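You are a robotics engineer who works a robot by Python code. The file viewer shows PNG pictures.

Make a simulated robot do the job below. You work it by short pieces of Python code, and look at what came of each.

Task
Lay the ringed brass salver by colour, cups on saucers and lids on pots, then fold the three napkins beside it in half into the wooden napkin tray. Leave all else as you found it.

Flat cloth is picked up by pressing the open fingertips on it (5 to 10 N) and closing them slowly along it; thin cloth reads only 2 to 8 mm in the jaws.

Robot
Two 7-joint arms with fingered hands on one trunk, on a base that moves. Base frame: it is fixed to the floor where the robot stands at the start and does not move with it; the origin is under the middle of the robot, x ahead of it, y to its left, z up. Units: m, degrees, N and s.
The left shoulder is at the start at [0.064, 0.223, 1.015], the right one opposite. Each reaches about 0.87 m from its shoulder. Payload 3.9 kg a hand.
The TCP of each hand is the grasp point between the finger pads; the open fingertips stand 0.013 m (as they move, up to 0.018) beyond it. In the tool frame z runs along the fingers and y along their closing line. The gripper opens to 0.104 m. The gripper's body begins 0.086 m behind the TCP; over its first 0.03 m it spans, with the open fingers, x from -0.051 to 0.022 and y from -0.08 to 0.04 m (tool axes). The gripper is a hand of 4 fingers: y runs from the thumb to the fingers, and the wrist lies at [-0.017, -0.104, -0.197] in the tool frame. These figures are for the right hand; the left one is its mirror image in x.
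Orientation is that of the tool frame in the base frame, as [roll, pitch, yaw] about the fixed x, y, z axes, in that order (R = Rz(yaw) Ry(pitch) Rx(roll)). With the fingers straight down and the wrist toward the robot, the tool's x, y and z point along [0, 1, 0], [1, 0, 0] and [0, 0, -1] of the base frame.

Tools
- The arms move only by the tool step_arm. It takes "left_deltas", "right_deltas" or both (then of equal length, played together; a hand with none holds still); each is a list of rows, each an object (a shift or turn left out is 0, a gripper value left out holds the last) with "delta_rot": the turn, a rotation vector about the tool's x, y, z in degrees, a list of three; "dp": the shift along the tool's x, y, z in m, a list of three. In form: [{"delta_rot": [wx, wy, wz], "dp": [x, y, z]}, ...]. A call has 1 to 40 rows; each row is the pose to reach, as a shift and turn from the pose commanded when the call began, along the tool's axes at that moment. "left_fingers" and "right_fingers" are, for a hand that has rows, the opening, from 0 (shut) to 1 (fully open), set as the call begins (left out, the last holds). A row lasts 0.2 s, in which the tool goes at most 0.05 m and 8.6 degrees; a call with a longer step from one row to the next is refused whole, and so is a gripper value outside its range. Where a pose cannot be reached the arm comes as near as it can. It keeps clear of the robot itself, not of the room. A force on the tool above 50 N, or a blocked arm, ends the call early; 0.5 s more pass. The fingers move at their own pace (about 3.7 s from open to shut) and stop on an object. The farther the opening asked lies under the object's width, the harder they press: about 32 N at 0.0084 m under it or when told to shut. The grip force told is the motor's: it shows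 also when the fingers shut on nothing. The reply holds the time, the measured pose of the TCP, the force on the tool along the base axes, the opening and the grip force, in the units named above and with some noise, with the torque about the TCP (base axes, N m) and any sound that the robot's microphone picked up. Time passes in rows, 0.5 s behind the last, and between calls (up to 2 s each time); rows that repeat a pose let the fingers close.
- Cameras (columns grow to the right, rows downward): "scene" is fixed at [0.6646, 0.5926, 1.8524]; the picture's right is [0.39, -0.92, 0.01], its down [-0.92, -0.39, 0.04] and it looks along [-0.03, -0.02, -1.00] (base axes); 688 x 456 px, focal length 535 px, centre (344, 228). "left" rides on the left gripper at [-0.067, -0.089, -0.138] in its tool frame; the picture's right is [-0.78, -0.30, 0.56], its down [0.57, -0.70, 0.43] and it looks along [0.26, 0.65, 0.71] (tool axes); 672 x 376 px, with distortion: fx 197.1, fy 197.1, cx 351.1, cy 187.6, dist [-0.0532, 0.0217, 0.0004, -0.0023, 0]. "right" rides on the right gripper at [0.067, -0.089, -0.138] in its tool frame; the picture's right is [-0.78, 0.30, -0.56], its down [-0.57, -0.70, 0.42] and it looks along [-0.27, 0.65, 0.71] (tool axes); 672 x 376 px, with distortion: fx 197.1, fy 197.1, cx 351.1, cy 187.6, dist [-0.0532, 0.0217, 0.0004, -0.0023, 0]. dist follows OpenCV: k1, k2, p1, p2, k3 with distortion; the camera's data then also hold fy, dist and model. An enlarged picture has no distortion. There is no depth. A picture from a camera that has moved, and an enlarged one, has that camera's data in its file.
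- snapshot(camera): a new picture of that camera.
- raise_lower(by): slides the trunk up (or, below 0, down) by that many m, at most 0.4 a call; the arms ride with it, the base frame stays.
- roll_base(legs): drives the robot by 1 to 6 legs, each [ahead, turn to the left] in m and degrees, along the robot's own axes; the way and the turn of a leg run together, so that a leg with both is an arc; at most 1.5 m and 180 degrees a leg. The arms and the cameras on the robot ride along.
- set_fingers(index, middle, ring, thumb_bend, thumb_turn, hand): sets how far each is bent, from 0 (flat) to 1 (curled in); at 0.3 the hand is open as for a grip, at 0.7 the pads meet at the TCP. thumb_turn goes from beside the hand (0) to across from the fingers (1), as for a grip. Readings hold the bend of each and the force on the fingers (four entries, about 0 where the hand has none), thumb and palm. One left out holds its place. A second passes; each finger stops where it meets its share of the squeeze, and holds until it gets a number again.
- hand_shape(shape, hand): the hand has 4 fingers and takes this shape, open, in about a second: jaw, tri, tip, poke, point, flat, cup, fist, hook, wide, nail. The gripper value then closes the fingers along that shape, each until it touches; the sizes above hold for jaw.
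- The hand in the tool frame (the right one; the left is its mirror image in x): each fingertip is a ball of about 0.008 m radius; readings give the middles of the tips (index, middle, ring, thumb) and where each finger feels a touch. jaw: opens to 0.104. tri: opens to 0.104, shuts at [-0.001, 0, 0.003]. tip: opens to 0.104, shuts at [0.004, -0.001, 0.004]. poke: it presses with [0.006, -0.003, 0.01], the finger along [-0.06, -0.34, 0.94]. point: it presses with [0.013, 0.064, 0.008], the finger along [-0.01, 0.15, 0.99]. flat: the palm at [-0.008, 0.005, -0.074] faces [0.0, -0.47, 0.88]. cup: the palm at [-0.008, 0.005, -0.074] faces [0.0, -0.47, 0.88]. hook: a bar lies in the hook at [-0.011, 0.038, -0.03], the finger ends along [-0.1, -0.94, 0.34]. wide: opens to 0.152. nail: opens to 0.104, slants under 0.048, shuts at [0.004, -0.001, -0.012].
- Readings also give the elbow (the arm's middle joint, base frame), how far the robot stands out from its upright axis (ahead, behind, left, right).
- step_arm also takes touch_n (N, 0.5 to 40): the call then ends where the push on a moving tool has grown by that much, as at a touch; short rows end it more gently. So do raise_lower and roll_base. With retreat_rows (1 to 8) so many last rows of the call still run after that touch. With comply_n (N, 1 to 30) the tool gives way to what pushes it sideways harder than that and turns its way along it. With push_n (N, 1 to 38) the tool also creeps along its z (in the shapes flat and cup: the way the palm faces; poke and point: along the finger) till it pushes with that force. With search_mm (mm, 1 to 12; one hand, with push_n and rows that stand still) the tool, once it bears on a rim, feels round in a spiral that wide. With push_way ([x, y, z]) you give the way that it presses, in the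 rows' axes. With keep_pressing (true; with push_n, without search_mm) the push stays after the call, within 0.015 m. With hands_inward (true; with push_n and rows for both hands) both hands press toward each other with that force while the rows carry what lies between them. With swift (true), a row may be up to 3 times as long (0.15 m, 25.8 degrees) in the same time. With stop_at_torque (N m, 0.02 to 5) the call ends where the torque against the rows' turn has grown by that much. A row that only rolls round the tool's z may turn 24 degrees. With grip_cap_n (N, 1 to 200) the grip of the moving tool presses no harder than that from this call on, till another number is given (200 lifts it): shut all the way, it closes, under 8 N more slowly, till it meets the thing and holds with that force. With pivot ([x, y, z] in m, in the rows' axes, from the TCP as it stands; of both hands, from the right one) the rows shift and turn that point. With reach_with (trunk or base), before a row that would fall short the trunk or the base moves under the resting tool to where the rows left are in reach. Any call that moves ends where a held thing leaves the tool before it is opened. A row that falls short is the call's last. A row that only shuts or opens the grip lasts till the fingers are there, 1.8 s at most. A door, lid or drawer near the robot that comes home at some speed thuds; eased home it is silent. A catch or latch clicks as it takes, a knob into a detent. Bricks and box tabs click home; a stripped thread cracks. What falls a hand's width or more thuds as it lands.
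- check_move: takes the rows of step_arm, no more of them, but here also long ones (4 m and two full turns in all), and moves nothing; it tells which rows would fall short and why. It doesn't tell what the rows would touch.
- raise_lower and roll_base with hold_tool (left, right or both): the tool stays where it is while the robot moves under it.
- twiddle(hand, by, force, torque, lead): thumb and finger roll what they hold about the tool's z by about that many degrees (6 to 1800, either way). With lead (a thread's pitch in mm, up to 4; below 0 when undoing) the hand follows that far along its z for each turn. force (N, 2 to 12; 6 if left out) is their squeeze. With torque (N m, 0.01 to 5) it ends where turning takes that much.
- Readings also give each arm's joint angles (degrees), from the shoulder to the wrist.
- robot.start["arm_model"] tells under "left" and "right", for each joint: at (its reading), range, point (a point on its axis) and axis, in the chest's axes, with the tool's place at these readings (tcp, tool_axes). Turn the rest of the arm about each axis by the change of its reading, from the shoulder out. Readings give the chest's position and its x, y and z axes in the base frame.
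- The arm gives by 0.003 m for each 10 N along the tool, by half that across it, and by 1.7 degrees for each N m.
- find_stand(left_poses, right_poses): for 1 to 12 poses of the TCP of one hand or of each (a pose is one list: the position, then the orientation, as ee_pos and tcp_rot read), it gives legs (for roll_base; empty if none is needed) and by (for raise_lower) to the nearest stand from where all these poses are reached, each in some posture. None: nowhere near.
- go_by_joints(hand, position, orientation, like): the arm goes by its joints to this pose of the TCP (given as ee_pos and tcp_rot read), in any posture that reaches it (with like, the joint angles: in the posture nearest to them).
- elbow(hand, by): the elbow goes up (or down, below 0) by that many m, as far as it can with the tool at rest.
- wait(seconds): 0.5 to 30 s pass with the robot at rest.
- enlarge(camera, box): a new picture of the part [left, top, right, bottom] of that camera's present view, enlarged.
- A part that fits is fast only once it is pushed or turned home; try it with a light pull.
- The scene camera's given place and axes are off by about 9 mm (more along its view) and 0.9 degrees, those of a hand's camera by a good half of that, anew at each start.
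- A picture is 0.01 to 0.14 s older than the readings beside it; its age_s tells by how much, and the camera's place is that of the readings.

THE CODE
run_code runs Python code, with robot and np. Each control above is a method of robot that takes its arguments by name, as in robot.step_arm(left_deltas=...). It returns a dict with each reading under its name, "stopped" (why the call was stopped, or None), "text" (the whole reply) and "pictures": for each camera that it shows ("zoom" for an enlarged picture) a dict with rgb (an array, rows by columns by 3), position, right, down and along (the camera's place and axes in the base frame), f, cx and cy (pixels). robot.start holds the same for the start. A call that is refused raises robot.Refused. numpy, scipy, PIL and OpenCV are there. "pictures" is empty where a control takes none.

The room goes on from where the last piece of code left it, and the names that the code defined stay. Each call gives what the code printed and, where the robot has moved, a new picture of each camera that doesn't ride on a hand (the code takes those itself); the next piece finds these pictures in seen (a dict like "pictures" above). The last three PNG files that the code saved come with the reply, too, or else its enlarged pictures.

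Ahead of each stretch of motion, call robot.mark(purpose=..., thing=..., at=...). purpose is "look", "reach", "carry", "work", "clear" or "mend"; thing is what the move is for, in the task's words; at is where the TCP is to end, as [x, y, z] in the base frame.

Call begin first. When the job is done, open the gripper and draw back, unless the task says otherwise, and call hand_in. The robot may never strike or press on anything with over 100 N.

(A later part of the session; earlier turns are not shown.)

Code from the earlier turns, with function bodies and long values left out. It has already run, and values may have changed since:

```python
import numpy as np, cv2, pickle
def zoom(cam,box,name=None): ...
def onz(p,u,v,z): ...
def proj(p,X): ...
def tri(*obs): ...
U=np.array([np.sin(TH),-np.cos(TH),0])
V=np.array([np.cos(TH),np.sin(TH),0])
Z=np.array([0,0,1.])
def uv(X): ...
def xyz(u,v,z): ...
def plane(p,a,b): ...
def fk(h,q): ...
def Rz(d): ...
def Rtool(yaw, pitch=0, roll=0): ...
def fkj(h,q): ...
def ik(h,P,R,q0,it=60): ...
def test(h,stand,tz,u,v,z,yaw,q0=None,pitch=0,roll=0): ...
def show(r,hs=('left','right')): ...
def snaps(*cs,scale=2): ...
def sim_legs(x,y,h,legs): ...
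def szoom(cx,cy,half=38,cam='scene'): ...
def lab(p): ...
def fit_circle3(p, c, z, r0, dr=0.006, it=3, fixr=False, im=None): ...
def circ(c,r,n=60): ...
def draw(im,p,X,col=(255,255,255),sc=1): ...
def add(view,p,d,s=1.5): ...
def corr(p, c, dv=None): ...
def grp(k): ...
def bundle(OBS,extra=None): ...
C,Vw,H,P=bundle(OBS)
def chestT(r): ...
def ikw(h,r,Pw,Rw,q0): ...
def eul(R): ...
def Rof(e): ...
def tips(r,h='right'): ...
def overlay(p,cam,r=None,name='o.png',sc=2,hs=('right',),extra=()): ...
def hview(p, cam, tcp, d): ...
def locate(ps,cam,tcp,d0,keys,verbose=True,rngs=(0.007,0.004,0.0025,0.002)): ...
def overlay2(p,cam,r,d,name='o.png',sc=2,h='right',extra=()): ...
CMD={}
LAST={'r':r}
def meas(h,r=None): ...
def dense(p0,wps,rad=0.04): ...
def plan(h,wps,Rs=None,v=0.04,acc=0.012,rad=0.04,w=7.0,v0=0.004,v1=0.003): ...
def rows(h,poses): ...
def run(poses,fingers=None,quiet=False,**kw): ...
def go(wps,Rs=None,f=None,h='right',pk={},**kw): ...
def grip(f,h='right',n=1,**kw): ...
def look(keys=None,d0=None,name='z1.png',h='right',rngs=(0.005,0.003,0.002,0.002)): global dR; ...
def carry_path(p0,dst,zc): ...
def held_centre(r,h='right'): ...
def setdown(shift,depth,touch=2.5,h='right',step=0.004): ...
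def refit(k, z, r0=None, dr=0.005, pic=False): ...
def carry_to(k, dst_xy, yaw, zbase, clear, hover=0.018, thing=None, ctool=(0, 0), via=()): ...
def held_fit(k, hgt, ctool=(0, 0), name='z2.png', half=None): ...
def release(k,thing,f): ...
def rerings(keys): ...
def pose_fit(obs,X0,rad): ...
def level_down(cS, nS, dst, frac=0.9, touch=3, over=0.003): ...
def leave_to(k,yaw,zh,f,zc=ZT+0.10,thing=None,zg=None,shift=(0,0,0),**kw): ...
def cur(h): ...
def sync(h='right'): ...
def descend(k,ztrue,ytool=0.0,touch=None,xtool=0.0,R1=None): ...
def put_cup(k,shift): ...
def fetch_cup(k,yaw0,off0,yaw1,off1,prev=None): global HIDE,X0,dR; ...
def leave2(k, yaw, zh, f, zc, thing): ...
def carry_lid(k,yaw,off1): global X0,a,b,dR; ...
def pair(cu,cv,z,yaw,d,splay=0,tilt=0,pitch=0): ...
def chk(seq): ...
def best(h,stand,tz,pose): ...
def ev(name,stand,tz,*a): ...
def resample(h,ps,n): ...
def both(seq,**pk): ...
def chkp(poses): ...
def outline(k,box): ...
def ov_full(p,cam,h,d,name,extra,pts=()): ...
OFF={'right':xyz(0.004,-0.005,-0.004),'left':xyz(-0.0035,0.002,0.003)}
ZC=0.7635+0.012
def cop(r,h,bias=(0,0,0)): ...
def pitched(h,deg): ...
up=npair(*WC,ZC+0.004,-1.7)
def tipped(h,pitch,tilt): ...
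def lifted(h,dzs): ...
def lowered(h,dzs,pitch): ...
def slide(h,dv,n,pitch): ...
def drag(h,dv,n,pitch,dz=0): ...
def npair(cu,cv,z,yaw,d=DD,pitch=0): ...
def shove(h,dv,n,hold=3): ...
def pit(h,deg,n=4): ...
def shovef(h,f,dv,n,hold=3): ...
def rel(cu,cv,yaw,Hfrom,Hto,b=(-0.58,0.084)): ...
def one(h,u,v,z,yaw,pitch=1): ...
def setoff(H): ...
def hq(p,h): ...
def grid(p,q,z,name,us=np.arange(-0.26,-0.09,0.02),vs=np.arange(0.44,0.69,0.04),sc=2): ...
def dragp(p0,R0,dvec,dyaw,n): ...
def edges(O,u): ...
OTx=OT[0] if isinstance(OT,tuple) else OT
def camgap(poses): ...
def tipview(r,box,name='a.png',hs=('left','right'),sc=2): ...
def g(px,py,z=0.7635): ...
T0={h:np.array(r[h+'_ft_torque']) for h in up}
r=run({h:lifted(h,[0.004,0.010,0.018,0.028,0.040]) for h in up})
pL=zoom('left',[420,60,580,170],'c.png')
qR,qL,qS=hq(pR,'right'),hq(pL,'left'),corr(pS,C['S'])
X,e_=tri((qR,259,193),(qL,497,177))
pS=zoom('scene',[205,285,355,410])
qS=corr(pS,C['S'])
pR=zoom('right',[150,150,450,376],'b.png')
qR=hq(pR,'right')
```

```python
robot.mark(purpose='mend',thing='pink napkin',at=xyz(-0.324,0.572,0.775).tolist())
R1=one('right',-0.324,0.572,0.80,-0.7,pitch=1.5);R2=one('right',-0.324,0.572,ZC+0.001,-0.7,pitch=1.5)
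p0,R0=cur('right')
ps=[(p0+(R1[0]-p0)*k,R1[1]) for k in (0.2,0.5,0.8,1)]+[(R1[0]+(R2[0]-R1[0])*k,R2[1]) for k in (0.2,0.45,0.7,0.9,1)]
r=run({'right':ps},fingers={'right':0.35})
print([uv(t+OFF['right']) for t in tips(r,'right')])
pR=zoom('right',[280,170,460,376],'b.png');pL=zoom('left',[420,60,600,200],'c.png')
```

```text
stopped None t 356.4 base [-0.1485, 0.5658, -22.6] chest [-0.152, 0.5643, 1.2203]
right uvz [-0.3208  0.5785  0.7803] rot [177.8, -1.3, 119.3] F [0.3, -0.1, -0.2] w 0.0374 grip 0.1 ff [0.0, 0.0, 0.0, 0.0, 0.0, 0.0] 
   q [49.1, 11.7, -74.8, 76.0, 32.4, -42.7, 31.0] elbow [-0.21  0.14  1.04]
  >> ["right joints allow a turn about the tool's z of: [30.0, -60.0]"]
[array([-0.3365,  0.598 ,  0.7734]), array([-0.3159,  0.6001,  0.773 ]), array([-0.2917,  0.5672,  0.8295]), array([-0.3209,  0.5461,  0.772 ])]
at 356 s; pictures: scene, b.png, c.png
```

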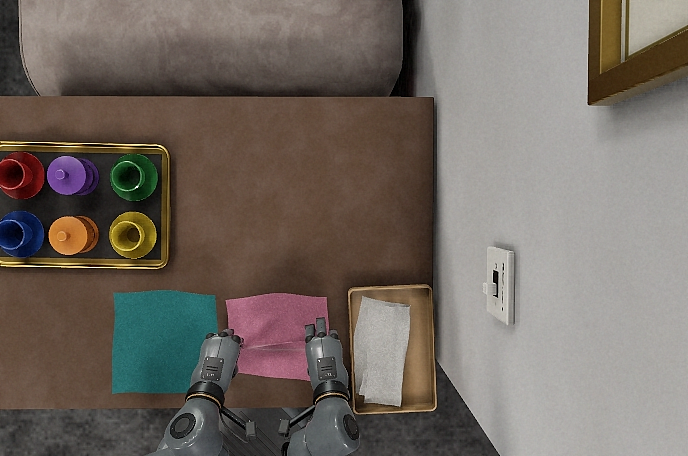

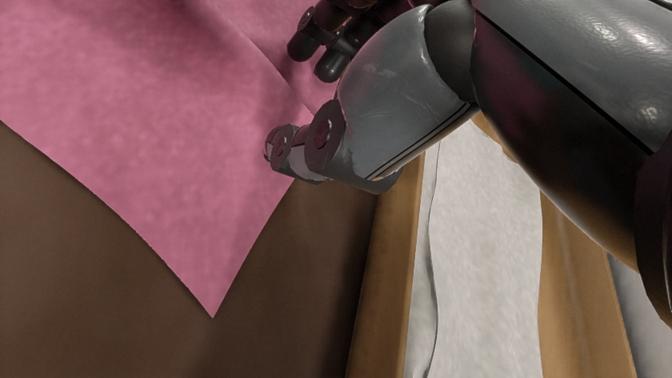

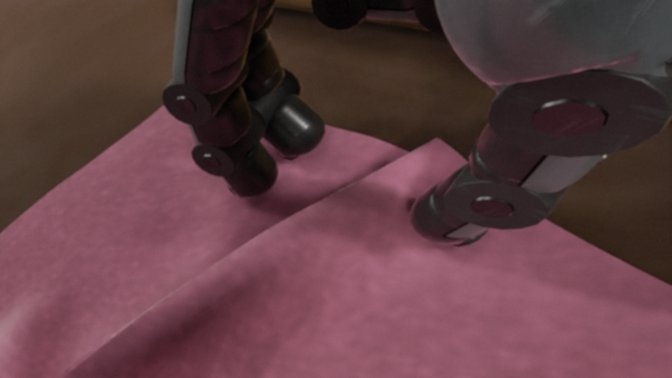

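```python
p0,R0=cur('left')
r=run({'left':[(p0+Z*0.04*k+U*0.011*k*k,R0) for k in (0.15,0.4,0.65,0.87,1)]})
pR=zoom('right',[200,100,460,376],'b.png');pL=zoom('left',[400,60,620,240],'c.png');pS=tipview(r,[205,285,355,410])
```

```text
stopped None t 357.6 base [-0.1485, 0.5658, -22.7] chest [-0.1519, 0.5644, 1.2203]
left uvz [-0.4741  0.5766  0.8424] rot [179.9, 1.0, 105.3] F [-0.3, 0.3, 0.0] w 0.0 grip 31.8 ff [0.0, 0.0, 0.1, 0.1, 0.1, 0.0] 
   q [-17.7, 24.5, -21.1, 129.0, -16.4, -85.2, 63.2] elbow [-0.81  0.32  0.96]
  >> ["left joints allow a turn about the tool's z of: [280.0, -50.0]"]
at 358 s; pictures: scene, b.png, c.png, a.png
```

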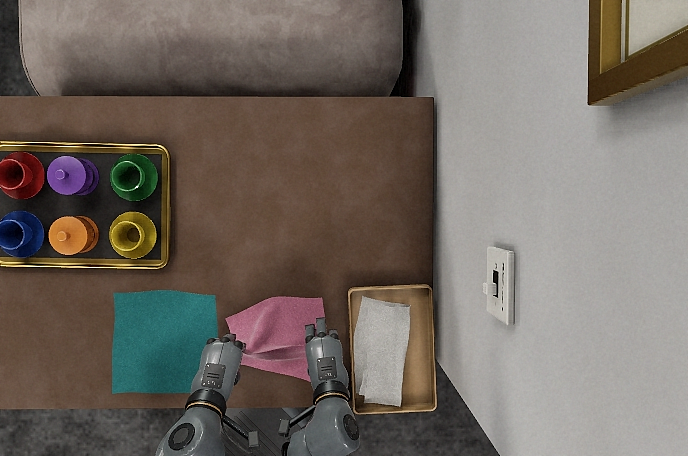

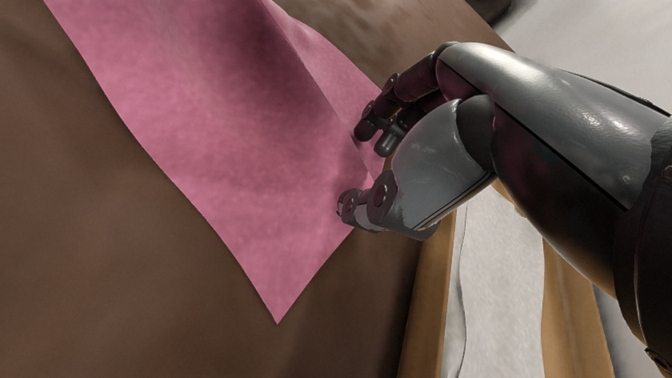

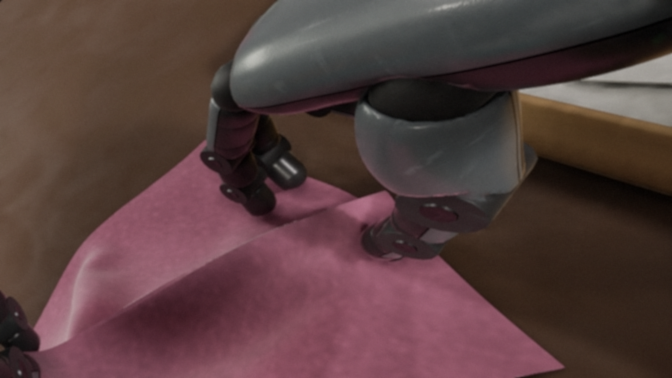

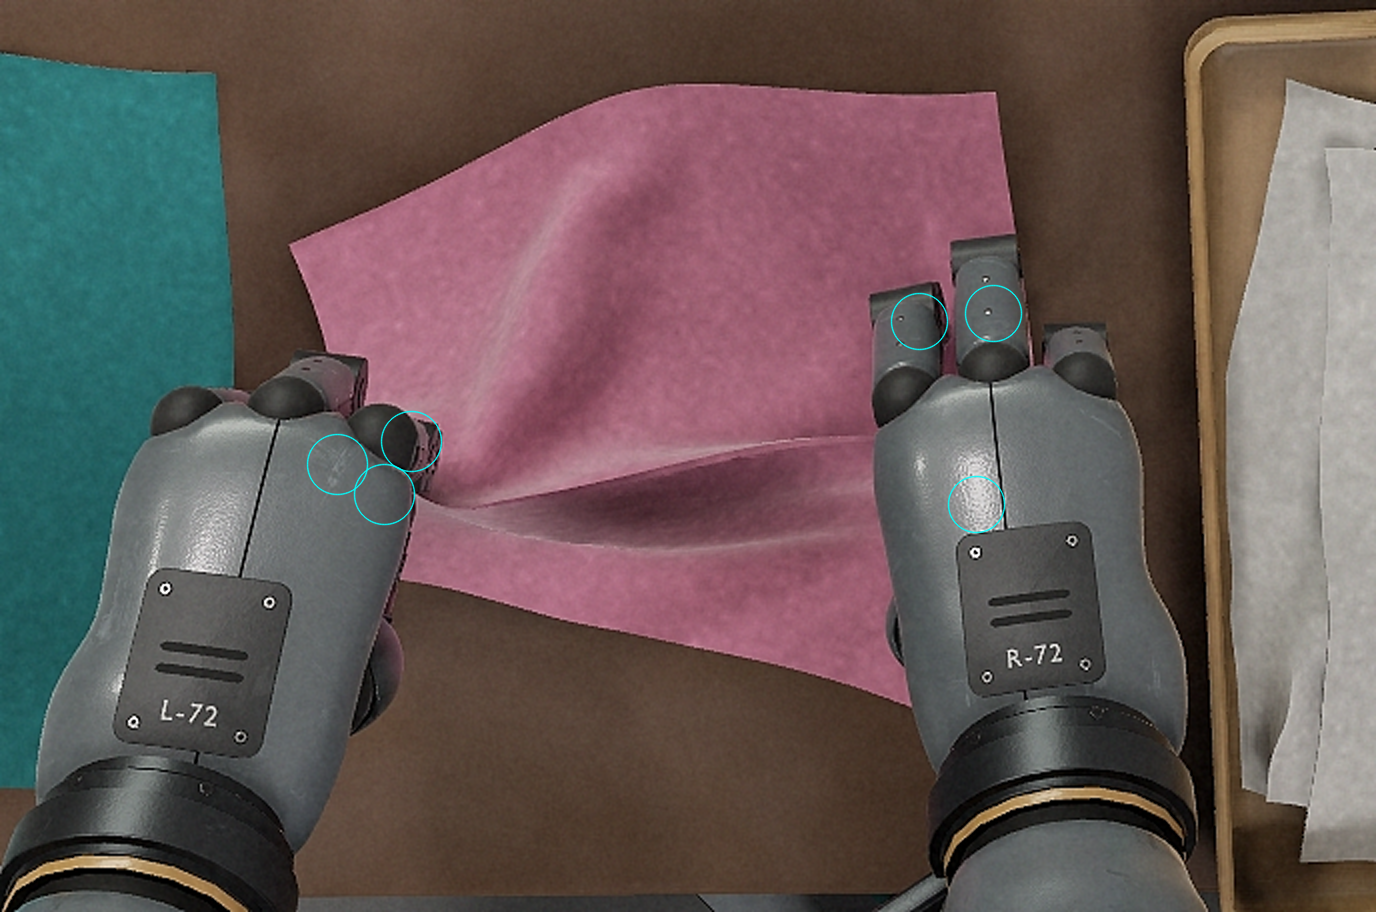

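```python
robot.mark(purpose='work',thing='pink napkin',at=xyz(-0.326,0.571,0.775).tolist())
p0,R0=cur('right');T0['right']=np.array(r['right_ft_torque'])
r=run({'right':[(p0-U*0.002-V*0.001-Z*0.001,R0)]*4},push_n=6)
print(cop(r,'right',T0['right']),[uv(t+OFF['right']) for t in tips(r,'right')])
r=run({'right':[cur('right')]*8},fingers={'right':0},push_n=6)
print([uv(t+OFF['right']) for t in tips(r,'right')])
pR=zoom('right',[200,100,460,376],'b.png');pL=zoom('left',[400,60,620,240],'c.png');pS=tipview(r,[205,285,355,410])
```

```text
stopped None t 359.1 base [-0.1485, 0.5658, -22.7] chest [-0.1526, 0.5642, 1.2203]
right uvz [-0.3221  0.5776  0.7791] rot [177.9, -1.1, 119.4] F [1.9, -2.2, 7.3] w 0.0365 grip 0.0 ff [0.0, 0.1, 0.0, 0.1, 0.0, 0.0] 
   q [49.0, 11.4, -74.9, 75.8, 32.2, -42.8, 31.0] elbow [-0.21  0.14  1.04]
  >> ["right joints allow a turn about the tool's z of: [40.0, -60.0]"]
[-0.0007 -0.0276] [array([-0.3379,  0.597 ,  0.7721]), array([-0.3173,  0.5992,  0.7718]), array([-0.2933,  0.5664,  0.8284]), array([-0.3219,  0.5459,  0.7712])]
stopped None t 362.5 base [-0.1485, 0.5658, -22.7] chest [-0.1528, 0.5642, 1.2206]
right uvz [-0.3228  0.5767  0.7791] rot [177.6, -1.2, 119.4] F [-1.1, -1.8, 6.3] w 0.0 grip 32.0 ff [0.0, 0.0, 0.0, 0.1, 0.0, 0.1] 
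   q [48.7, 11.5, -74.9, 76.1, 31.8, -42.7, 31.3] elbow [-0.21  0.13  1.04]
  >> ["right joints allow a turn about the tool's z of: [40.0, -60.0]"]
[array([-0.3331,  0.569 ,  0.7723]), array([-0.3147,  0.5683,  0.7724]), array([-0.2936,  0.5662,  0.8381]), array([-0.3238,  0.5547,  0.7724])]
at 363 s; pictures: scene, b.png, c.png, a.png
```

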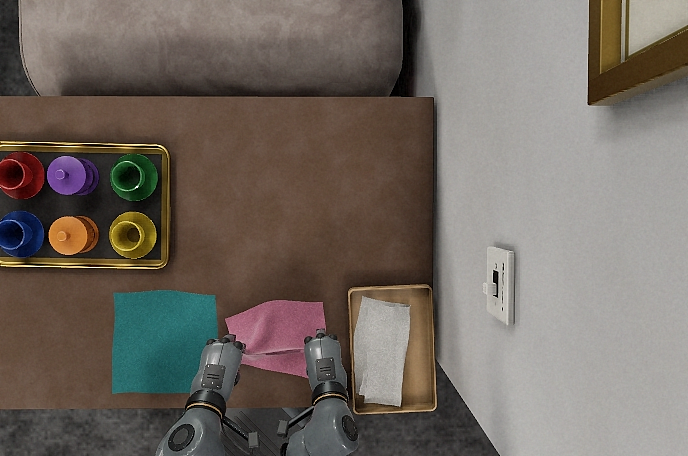

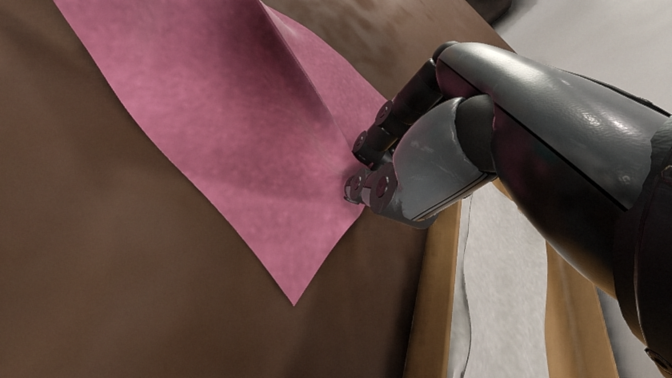

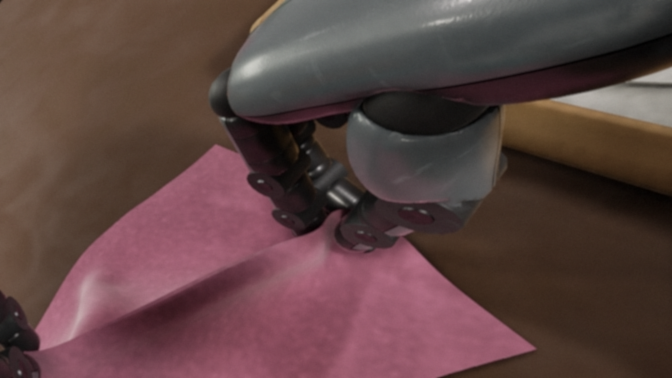

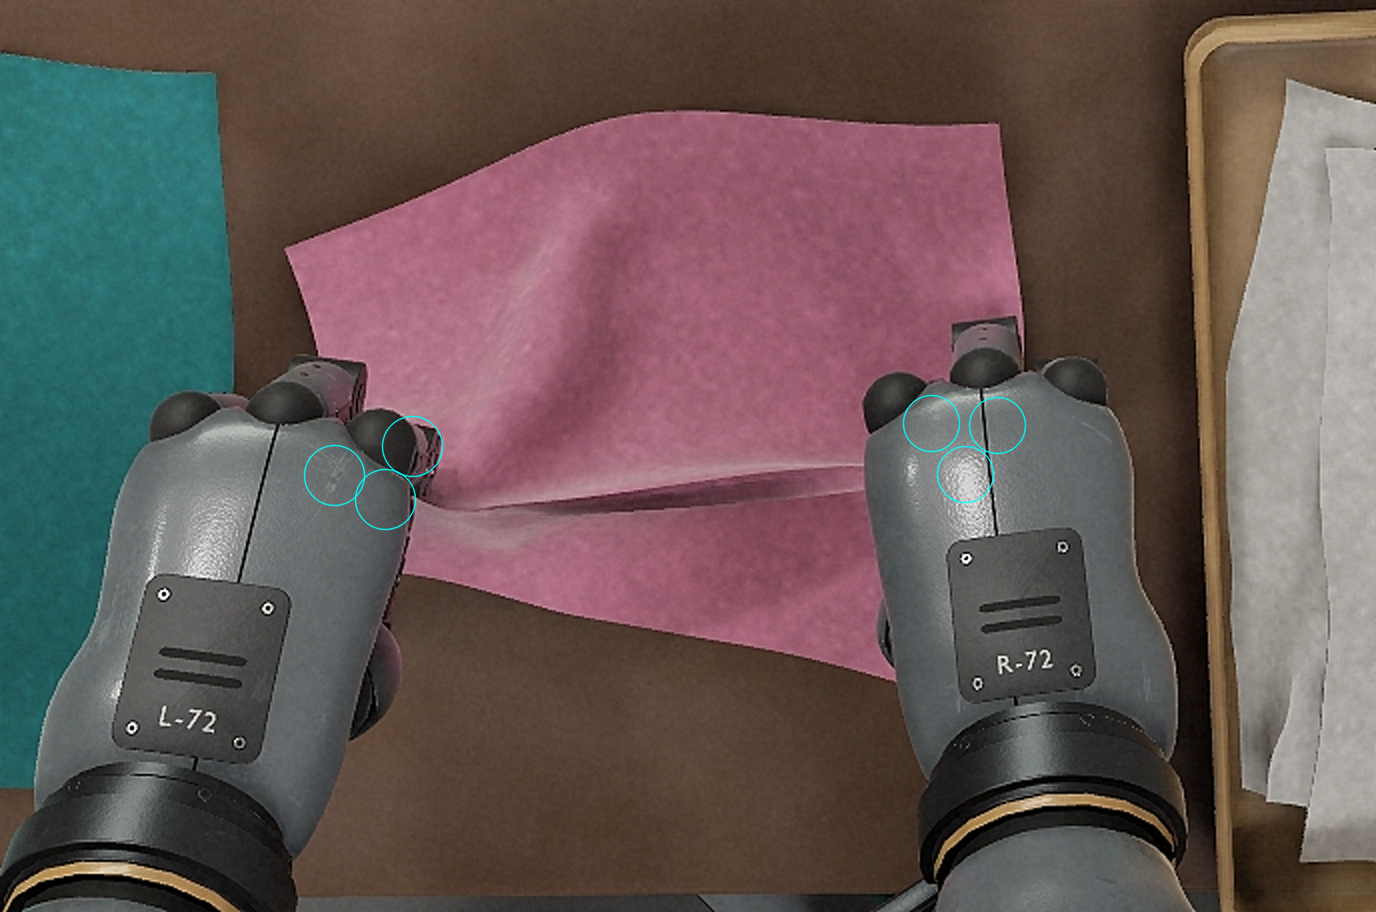

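```python
robot.mark(purpose='carry',thing='pink napkin',at=xyz(-0.15,0.555,0.795).tolist())
s1=npair(-0.403,0.574,0.845,-4,d=0.0805,pitch=1);s0={'left':(cur('left')[0]-U*0.004,cur('left')[1]),'right':(cur('right')[0]+Z*0.025,cur('right')[1])}
poses=both([s0,s1],rad=0.01,v=0.015,acc=0.004);print(len(poses['left']),camgap(poses))
if chkp(poses): r=run(poses)
pR=zoom('right',[100,30,500,376],'b.png');pL=zoom('left',[220,30,620,376],'c.png')
```

```text
8 [0.084 0.077 0.068 0.06  0.055 0.054 0.054 0.056]
['every row is in reach']
stopped None t 364.6 base [-0.1485, 0.5658, -22.7] chest [-0.1519, 0.5643, 1.2204]
left uvz [-0.4834  0.5753  0.8423] rot [178.9, 1.3, 101.8] F [0.1, -0.1, 0.1] w 0.0 grip 31.6 ff [0.0, 0.0, 0.0, 0.0, 0.0, 0.0] 
   q [-21.0, 26.5, -20.2, 131.0, -15.4, -81.0, 61.2] elbow [-0.83  0.31  0.97]
right uvz [-0.3192  0.574   0.8487] rot [178.2, -1.3, 116.1] F [0.2, 0.7, -0.4] w 0.0 grip 31.6 ff [0.0, 0.0, 0.0, 0.0, 0.0, 0.1] 
   q [51.1, 15.5, -70.2, 87.3, 32.5, -53.7, 35.2] elbow [-0.19  0.13  1.05]
  >> ["left joints allow a turn about the tool's z of: [270.0, -30.0]", "right joints allow a turn about the tool's z of: [30.0, -80.0]"]
at 365 s; pictures: scene, b.png, c.png
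```

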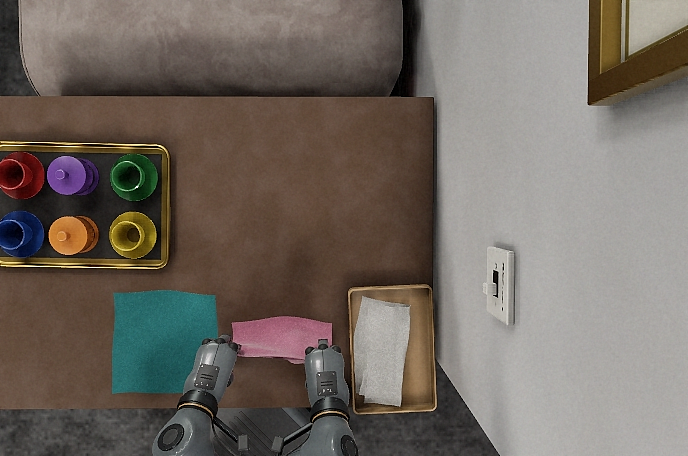

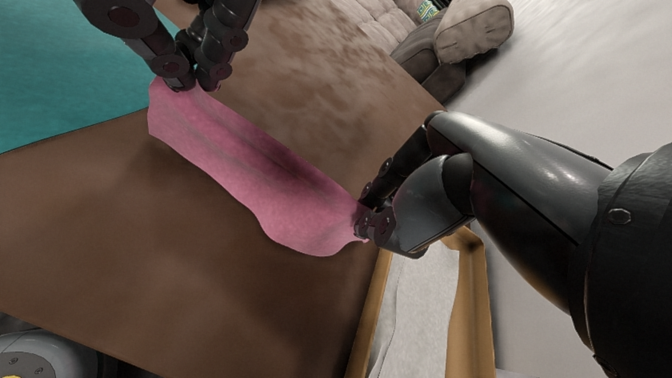

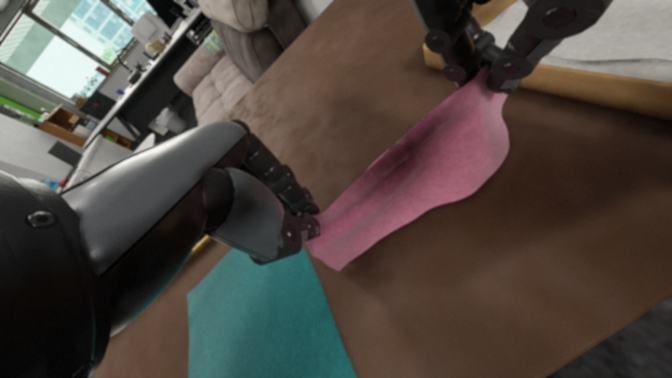

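```python
cvT=0.558;D=0.0805
seq=[npair(-0.395,0.578,0.878,-22,d=D,pitch=2),npair(-0.36,0.572,0.882,-55,d=D,pitch=3),npair(-0.32,cvT,0.874,-82,d=D,pitch=6),npair(-0.30,cvT,0.862,-87.6,d=D,pitch=6),npair(-0.255,cvT,0.848,-87.6,d=D,pitch=3),npair(-0.215,cvT,0.838,-87.6,d=D,pitch=2)]
poses=both(seq,rad=0.015,v=0.016,acc=0.004,w=5);print(len(poses['left']),camgap(poses))
if chkp(poses): r=run(poses)
pR=zoom('right',[60,30,460,376],'b.png');pL=zoom('left',[220,30,620,376],'c.png');pS=zoom('scene',[300,270,460,430],'a.png')
```

```text
26 [0.055 0.054 0.054 0.055 0.054 0.052 0.051 0.051 0.052 0.054 0.056 0.056 0.054 0.054 0.055 0.057 0.058 0.06  0.059 0.058 0.058 0.057 0.057 0.057 0.057 0.057]
['every row is in reach']
stopped None t 370.7 base [-0.1485, 0.5658, -22.7] chest [-0.1517, 0.5639, 1.2207]
left uvz [-0.2186  0.6339  0.8348] rot [178.1, 1.3, 18.4] F [-0.1, 0.1, 0.2] w 0.0 grip 32.4 ff [0.0, 0.0, 0.0, 0.1, 0.1, 0.0] 
   q [32.6, 35.3, -32.8, 84.8, 59.9, -58.0, -19.2] elbow [-0.65  0.51  1.03]
right uvz [-0.2079  0.4832  0.8416] rot [177.2, -1.3, 32.4] F [0.2, 0.1, -0.3] w 0.0 grip 31.9 ff [0.0, 0.0, 0.1, 0.0, 0.0, 0.0] 
   q [36.6, 7.8, -61.1, 85.4, -4.1, -100.9, 99.4] elbow [-0.24  0.11  1.  ]
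  >> ["left joints allow a turn about the tool's z of: [60.0, -20.0]", "right joints allow a turn about the tool's z of: [30.0, -220.0]"]
at 371 s; pictures: scene, b.png, c.png, a.png
```

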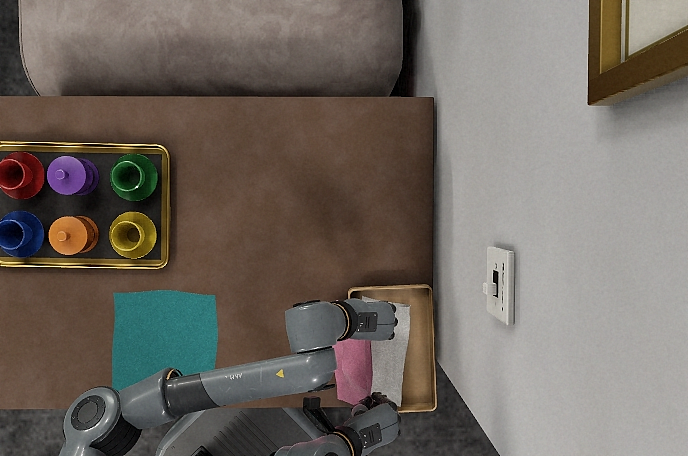

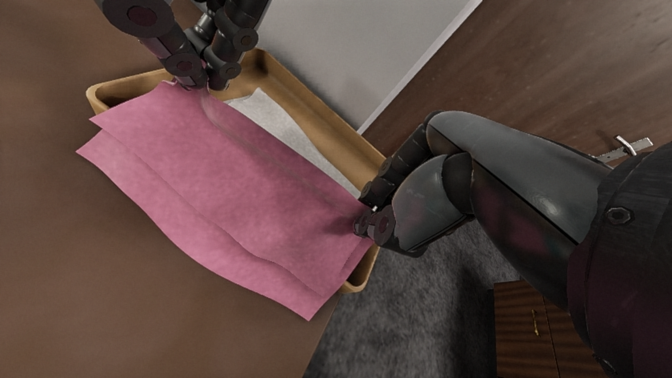

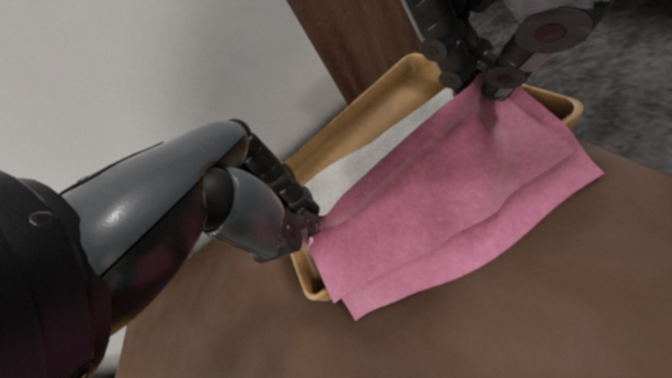

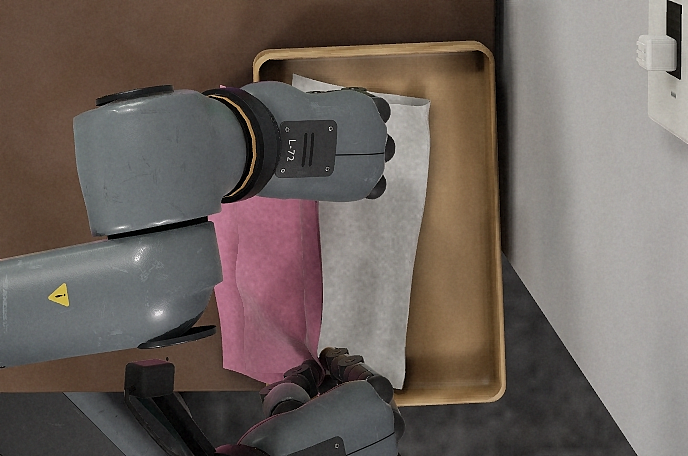

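```python
qS,qR,qL=corr(pS,C['S']),hq(pR,'right'),hq(pL,'left')
for n,(b,c) in dict(topF=((89,120),(333,303)),botF=((76,152),(356,321)),topN=((323,297),(576,152)),botN=((309,321),(604,173))).items():
    X,e_=tri((qR,*b),(qL,*c));print(n,uv(X),e_)
for h in up: print(h,[uv(t+OFF[h]) for t in tips(r,h)])
pR=zoom('right',[260,160,420,320],'b.png');pL=zoom('left',[430,60,620,200],'c.png');pR2=zoom('right',[80,60,260,190],'a.png')
```

```text
topF [-0.2691  0.6764  0.7708] [0.0011, 0.0011]
botF [-0.2863  0.6702  0.7512] [0.0005, 0.0005]
topN [-0.2679  0.4563  0.7745] [0.0012, 0.0012]
botN [-0.2846  0.4521  0.76  ] [0.0013, 0.0013]
left [array([-0.2144,  0.6301,  0.8335]), array([-0.2231,  0.6497,  0.837 ]), array([-0.223 ,  0.6694,  0.9018]), array([-0.2272,  0.6364,  0.8354])]
right [array([-0.2114,  0.4847,  0.8354]), array([-0.2132,  0.4661,  0.8349]), array([-0.2149,  0.4448,  0.9005]), array([-0.2259,  0.4754,  0.8349])]
at 371 s; pictures: b.png, c.png, a.png
```

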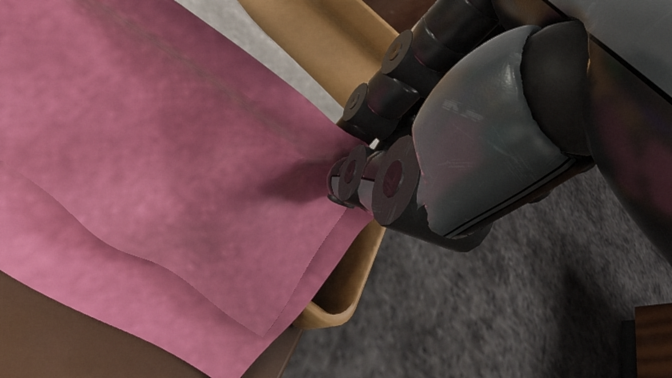

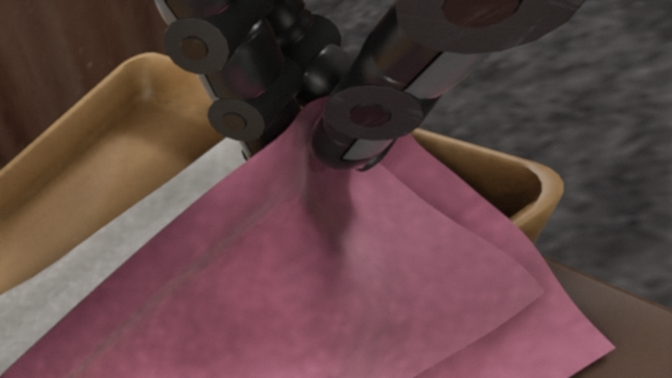

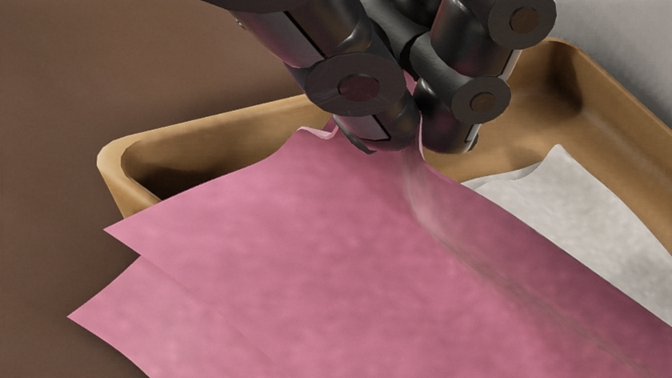

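```python
cvT=0.554
seq=[npair(-0.178,cvT,0.829,-87.6,d=D,pitch=2),npair(-0.155,cvT,0.812,-87.6,d=D,pitch=1),npair(-0.138,cvT,0.795,-87.6,d=D,pitch=1)]
poses=both(seq,rad=0.015,v=0.010,acc=0.004,w=4);print(len(poses['left']))
if chkp(poses): r=run(poses)
pR=zoom('right',[0,30,460,376],'b.png');pL=zoom('left',[200,30,672,376],'c.png');pS=zoom('scene',[300,270,460,430],'a.png')
```

```text
11
['every row is in reach']
stopped None t 373.4 base [-0.1485, 0.5658, -22.7] chest [-0.1518, 0.5642, 1.2211]
left uvz [-0.1419  0.6297  0.7922] rot [179.2, 1.0, 18.4] F [-0.2, -0.1, 0.2] w 0.0 grip 32.2 ff [0.0, 0.0, 0.0, 0.1, 0.1, 0.0] 
   q [45.3, 21.6, -38.4, 58.4, 60.1, -51.2, -25.2] elbow [-0.55  0.5   1.05]
right uvz [-0.1314  0.4791  0.7983] rot [178.2, -1.3, 32.4] F [0.3, 0.2, 0.1] w 0.0 grip 31.5 ff [0.0, 0.0, 0.1, 0.1, 0.0, 0.1] 
   q [37.3, 13.0, -58.8, 77.4, -0.5, -88.6, 97.3] elbow [-0.22  0.09  1.  ]
  >> ["left joints allow a turn about the tool's z of: [20.0, -20.0]", "right joints allow a turn about the tool's z of: [50.0, -160.0]"]
at 373 s; pictures: scene, b.png, c.png, a.png
```

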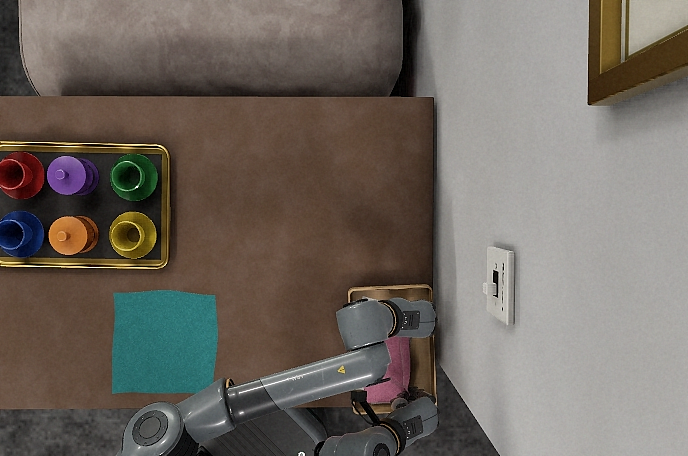

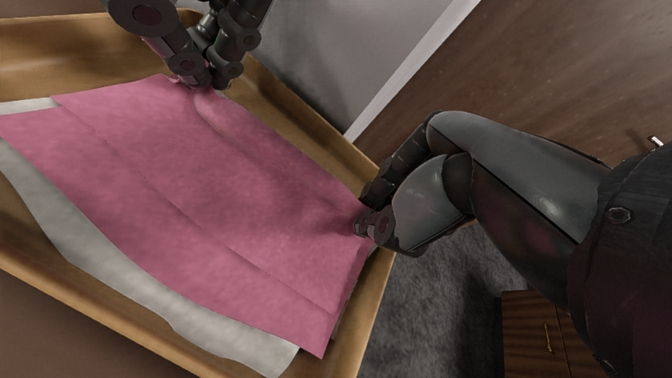

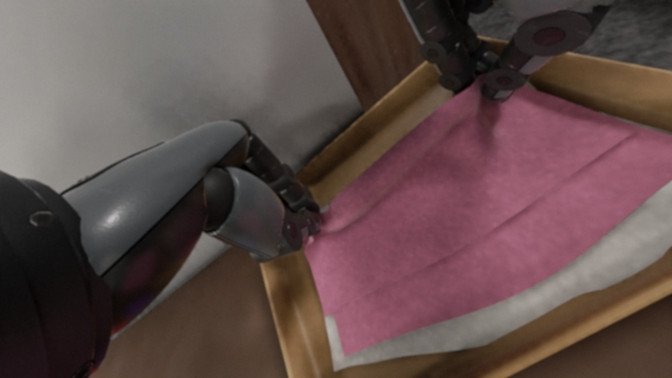

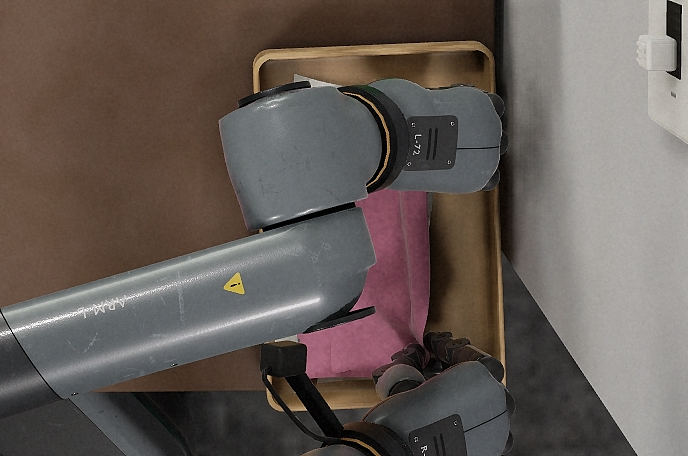

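```python
qR,qL=hq(pR,'right'),hq(pL,'left')
for n,px in dict(topF=(51,97),topN=(335,316),botN=(323,359),topM=(190,215),botM=(130,262)).items(): print(n,uv(onz(qR,*px,0.776)))
for n,px in dict(topF=(325,316),botF=(345,356),topN=(637,132)).items(): print(n,uv(onz(qL,*px,0.776)))
robot.mark(purpose='clear',thing='pink napkin',at=xyz(-0.16,0.555,0.84).tolist())
pl,Rl=cur('left');pr,Rr_=cur('right')
off=[(0,0),(0,0),(0,0.001),(0.001,0.002),(0.003,0.005),(0.005,0.010),(0.005,0.018),(0.002,0.028),(-0.006,0.038),(-0.016,0.044)]
poses={'left':[(pl+U*a+Z*b,Rl) for a,b in off],'right':[(pr+U*(a-0.002)+Z*b,Rr_) for a,b in off]}
if chkp(poses): r=run(poses,fingers={'left':0.17,'right':0.17})
pR=zoom('right',[0,30,460,376],'b.png');pL=zoom('left',[200,30,672,376],'c.png');pS=zoom('scene',[300,270,460,430],'a.png')
```

```text
topF [-0.2081  0.6538  0.776 ]
topN [-0.2084  0.4533  0.776 ]
botN [-0.2293  0.4482  0.776 ]
topM [-0.2125  0.5611  0.776 ]
botM [-0.2419  0.5596  0.776 ]
topF [-0.2058  0.662   0.776 ]
botF [-0.23    0.6585  0.776 ]
topN [-0.2065  0.4574  0.776 ]
['every row is in reach']
stopped None t 376.0 base [-0.1485, 0.5658, -22.6] chest [-0.1515, 0.5638, 1.221]
left uvz [-0.1579  0.6303  0.8355] rot [179.2, 1.0, 18.4] F [0.1, 0.0, 0.1] w 0.017 grip 0.0 ff [0.0, 0.0, 0.0, 0.0, 0.0, 0.0] 
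   q [42.5, 27.0, -36.2, 70.8, 58.4, -57.1, -19.6] elbow [-0.58  0.51  1.05]
right uvz [-0.149   0.4785  0.8423] rot [178.2, -1.3, 32.4] F [0.4, 0.0, 0.1] w 0.0186 grip 0.0 ff [0.0, 0.0, 0.0, 0.1, 0.0, 0.0] 
   q [37.5, 12.7, -56.8, 84.6, -0.8, -96.1, 95.2] elbow [-0.22  0.1   1.  ]
  >> ["left joints allow a turn about the tool's z of: [30.0, -10.0]", "right joints allow a turn about the tool's z of: [40.0, -180.0]"]
at 376 s; pictures: scene, b.png, c.png, a.png
```

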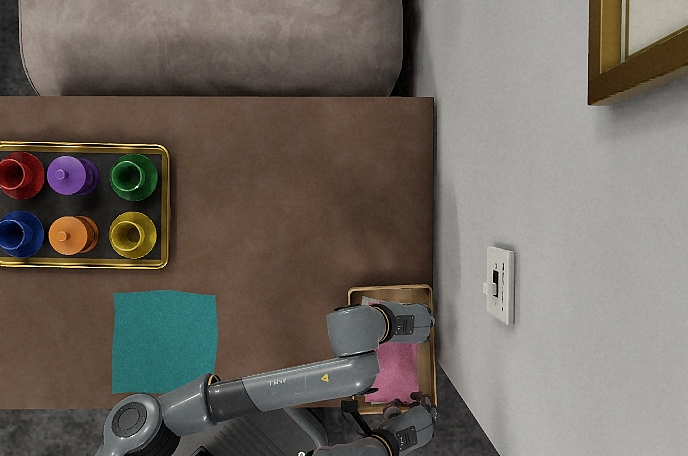

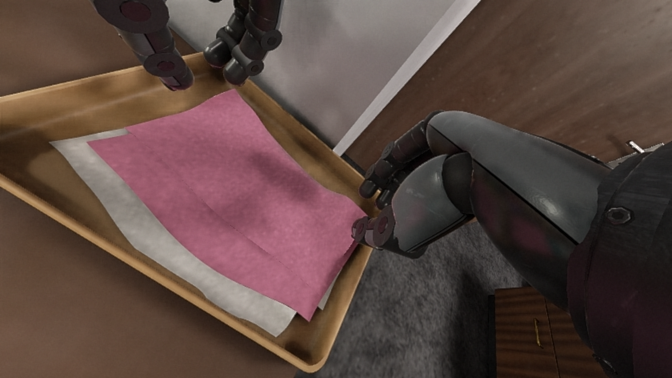

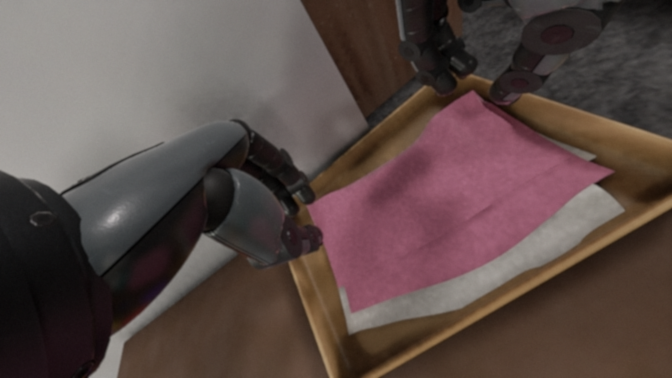

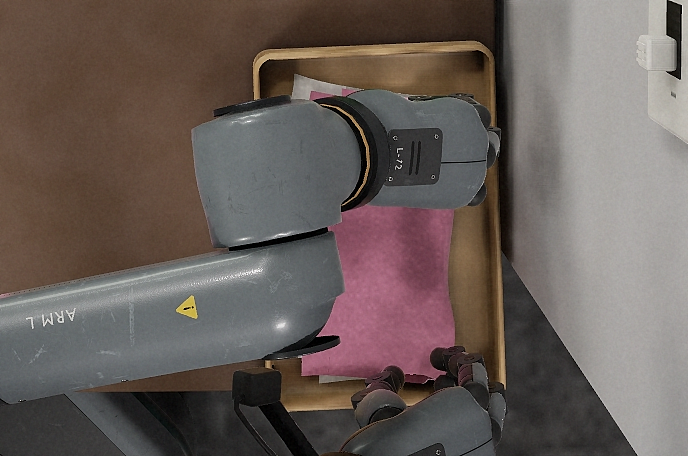

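```python
for H in (0,-12,-22,-32):
    for nm,a in (('hover',(-0.638,0.49,0.83,-1.7)),('push',(-0.638,0.49,0.775,-1.7)),('pinch',(-0.638,0.59,0.775,-1.7)),('lift',(-0.638,0.59,0.86,-5))):
        ev(nm,(-0.58,0.084,H),0.21,*a)
for u in (-0.735,-0.72,-0.68,-0.638,-0.60,-0.556,-0.545): e_=edges(OTx,u);print(u,e_,np.mean(e_).round(4))
A=np.array([uv(x)[:2] for x in OTx]);m=abs(A[:,1]-0.575)<0.01;print(A[m,0].min(),A[m,0].max());m=abs(A[:,1]-0.55)<0.01;print(A[m,0].min(),A[m,0].max())
```

```text
hover     (-0.58, 0.084, 0) | l m=12 q=[-14  35 -36 132   0 -67  41] el=[-0.96  0.11  0.98] | r m=20 q=[  1  26 -56 124 -14 -78  59] el=[-0.25  0.17  0.95]
push      (-0.58, 0.084, 0) | l m=21 q=[-17  30 -36 123  -4 -58  38] el=[-0.93  0.09  0.97] | r m=29 q=[ -5  22 -54 115 -18 -68  57] el=[-0.27  0.15  0.95]
pinch     (-0.58, 0.084, 0) | l m=35 q=[  3  32 -37 109   8 -58  42] el=[-0.94  0.19  0.97] | r m=42 q=[ 12  22 -51 102  -5 -66  58] el=[-0.27  0.24  0.96]
lift      (-0.58, 0.084, 0) | l m=23 q=[  9  40 -36 121  18 -68  42] el=[-0.98  0.22  1.  ] | r m=29 q=[ 19  26 -52 115   1 -81  63] el=[-0.26  0.27  0.98]
hover     (-0.58, 0.084, -12) | l m=6 q=[-31  33 -24 138  -3 -62  41] el=[-0.95  0.1   1.  ] | r m=27 q=[ 11  20 -64 117  -9 -77  57] el=[-0.26  0.16  0.95]
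push      (-0.58, 0.084, -12) | l m=15 q=[-32  28 -24 129  -6 -54  38] el=[-0.92  0.09  0.99] | r m=36 q=[  5  17 -62 108 -14 -68  54] el=[-0.28  0.13  0.94]
pinch     (-0.58, 0.084, -12) | l m=27 q=[-13  34 -24 117   5 -57  42] el=[-0.94  0.19  0.98] | r m=45 q=[ 33  22 -71  94   5 -62  70] el=[-0.25  0.27  1.  ]
lift      (-0.58, 0.084, -12) | l m=15 q=[ -9  44 -21 129  17 -67  43] el=[-0.98  0.22  1.01] | r m=37 q=[ 37  23 -67 107  10 -77  70] el=[-0.24  0.28  1.01]
hover     (-0.58, 0.084, -22) | l m=3 q=[-35  84 -29 141 -13 -50 101] el=[-1.05  0.28  1.19] | r m=34 q=[ 17  13 -69 110  -5 -76  54] el=[-0.28  0.15  0.95]
push      (-0.58, 0.084, -22) | l m=13 q=[-27  76 -41 131 -19 -47 102] el=[-1.04  0.28  1.15] | r m=40 q=[ 29  20 -81 104  -2 -67  71] el=[-0.23  0.18  0.98]
pinch     (-0.58, 0.084, -22) | l m=23 q=[-14  72 -37 121   0 -44  87] el=[-1.02  0.31  1.12] | r m=34 q=[ 39  11 -76  86   9 -59  66] el=[-0.27  0.25  1.  ]
lift      (-0.58, 0.084, -22) | l m=10 q=[-22  82 -21 134  15 -47  80] el=[-1.04  0.31  1.17] | r m=36 q=[ 42  13 -72  98  12 -73  67] el=[-0.25  0.26  1.02]
hover     (-0.58, 0.084, -32) | l m=1 q=[-60  39  -8 143  -9 -47  60] el=[-0.98  0.14  1.11] | r m=36 q=[ 37  13 -82 106   6 -72  66] el=[-0.24  0.17  1.  ]
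push      (-0.58, 0.084, -32) | l m=13 q=[-42  87 -35 131 -30 -47 125] el=[-1.01  0.35  1.21] | r m=35 q=[ 33  12 -85  98   2 -64  67] el=[-0.25  0.16  0.98]
pinch     (-0.58, 0.084, -32) | l m=21 q=[-35  80 -25 123  -9 -39 104] el=[-1.01  0.35  1.17] | r m=24 q=[ 45   1 -82  76  13 -55  63] el=[-0.29  0.23  1.02]
lift      (-0.58, 0.084, -32) | l m=8 q=[-52  73   3 136  11 -43  78] el=[-1.02  0.3   1.18] | r m=26 q=[ 47   3 -76  89  16 -70  64] el=[-0.27  0.24  1.03]
-0.735 (np.float64(0.6384), np.float64(0.4662)) 0.5523
-0.72 (np.float64(0.6724), np.float64(0.467)) 0.5697
-0.68 (np.float64(0.6746), np.float64(0.4658)) 0.5702
-0.638 (np.float64(0.6775), np.float64(0.4649)) 0.5712
-0.6 (np.float64(0.674), np.float64(0.4652)) 0.5696
-0.556 (np.float64(0.6678), np.float64(0.4608)) 0.5643
-0.545 (np.float64(0.667), np.float64(0.4772)) 0.5721
-0.7443038046687147 -0.5296095356423715
-0.7458958689957643 -0.5315895734341138
at 376 s; pictures: none, as the robot has not moved
```

```python
cT=np.array([-0.638,0.567]);yw=-1.8;e=np.array([np.cos(np.radians(yw)),np.sin(np.radians(yw))]);f=np.array([-e[1],e[0]]);d=U*f[0]+V*f[1]
c0=cT-f*(0.017+0.060);print(c0)
cu,cv,y1=rel(-0.638,0.525,yw,0,-46);print(cu,cv,y1)
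seq=[npair(-0.22,0.535,0.842,-78,d=0.082,pitch=0),npair(cu,cv,0.826,y1,d=0.083,pitch=-1.5)]
poses=both(seq,rad=0.03,v=0.02,acc=0.006,w=5);print(len(poses['left']),camgap(poses))
robot.mark(purpose='reach',thing='teal napkin',at=xyz(*c0,0.775).tolist())
if chkp(poses):
    r=run(poses,fingers={'left':1,'right':1})
    pS=zoom('scene',[330,275,450,425],'b.png')
    r=robot.roll_base(legs=[[0,46]]);LAST['r']=r;CMD.clear();show(r,up);setoff(0)
    pS=tipview(r,[90,280,240,410])
```

```text
[-0.6404  0.49  ]
-0.3030613335372767 0.4320660497920596 -47.8
16 [0.057 0.056 0.055 0.057 0.059 0.058 0.056 0.054 0.054 0.054 0.054 0.055 0.056 0.057 0.059 0.06 ]
['every row is in reach']
stopped None t 379.7 base [-0.1485, 0.5658, -22.6] chest [-0.1521, 0.5644, 1.2206]
left uvz [-0.3597  0.4895  0.8231] rot [-178.6, 1.3, 58.1] F [-0.1, 0.1, 0.2] w 0.1024 grip 0.0 ff [0.0, 0.0, 0.0, 0.0, 0.0, 0.0] 
   q [-6.2, 33.8, -36.0, 126.9, 2.6, -70.4, 38.9] elbow [-0.79  0.39  0.97]
right uvz [-0.2443  0.3753  0.8299] rot [-179.3, -1.1, 72.4] F [0.4, -0.1, 0.0] w 0.1024 grip 0.1 ff [0.1, 0.1, 0.0, 0.0, 0.0, 0.1] 
   q [23.1, 36.7, -66.2, 120.5, 0.8, -80.4, 73.5] elbow [-0.18 -0.04  1.  ]
  >> ["left joints allow a turn about the tool's z of: [250.0, -30.0]", "right joints allow a turn about the tool's z of: [40.0, -260.0]"]
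stopped None t 382.4 base [-0.1497, 0.5647, 23.9] chest [-0.1518, 0.5644, 1.2206]
left uvz [-0.7255  0.5201  0.8231] rot [-178.6, 1.4, 104.7] F [-0.3, 0.0, 0.2] w 0.1024 grip 0.2 ff [0.1, 0.1, 0.0, 0.1, 0.1, 0.1] 
   q [-6.3, 33.9, -36.0, 127.1, 2.7, -70.5, 38.8] elbow [-0.95  0.14  0.97]
right uvz [-0.5639  0.5269  0.8297] rot [-179.3, -1.2, 118.9] F [0.1, 0.4, -0.1] w 0.1024 grip 0.0 ff [0.0, 0.1, 0.0, 0.0, 0.0, 0.0] 
   q [23.1, 36.5, -66.2, 120.4, 0.7, -80.4, 73.6] elbow [-0.22  0.29  1.  ]
at 382 s; pictures: scene, b.png, a.png
```

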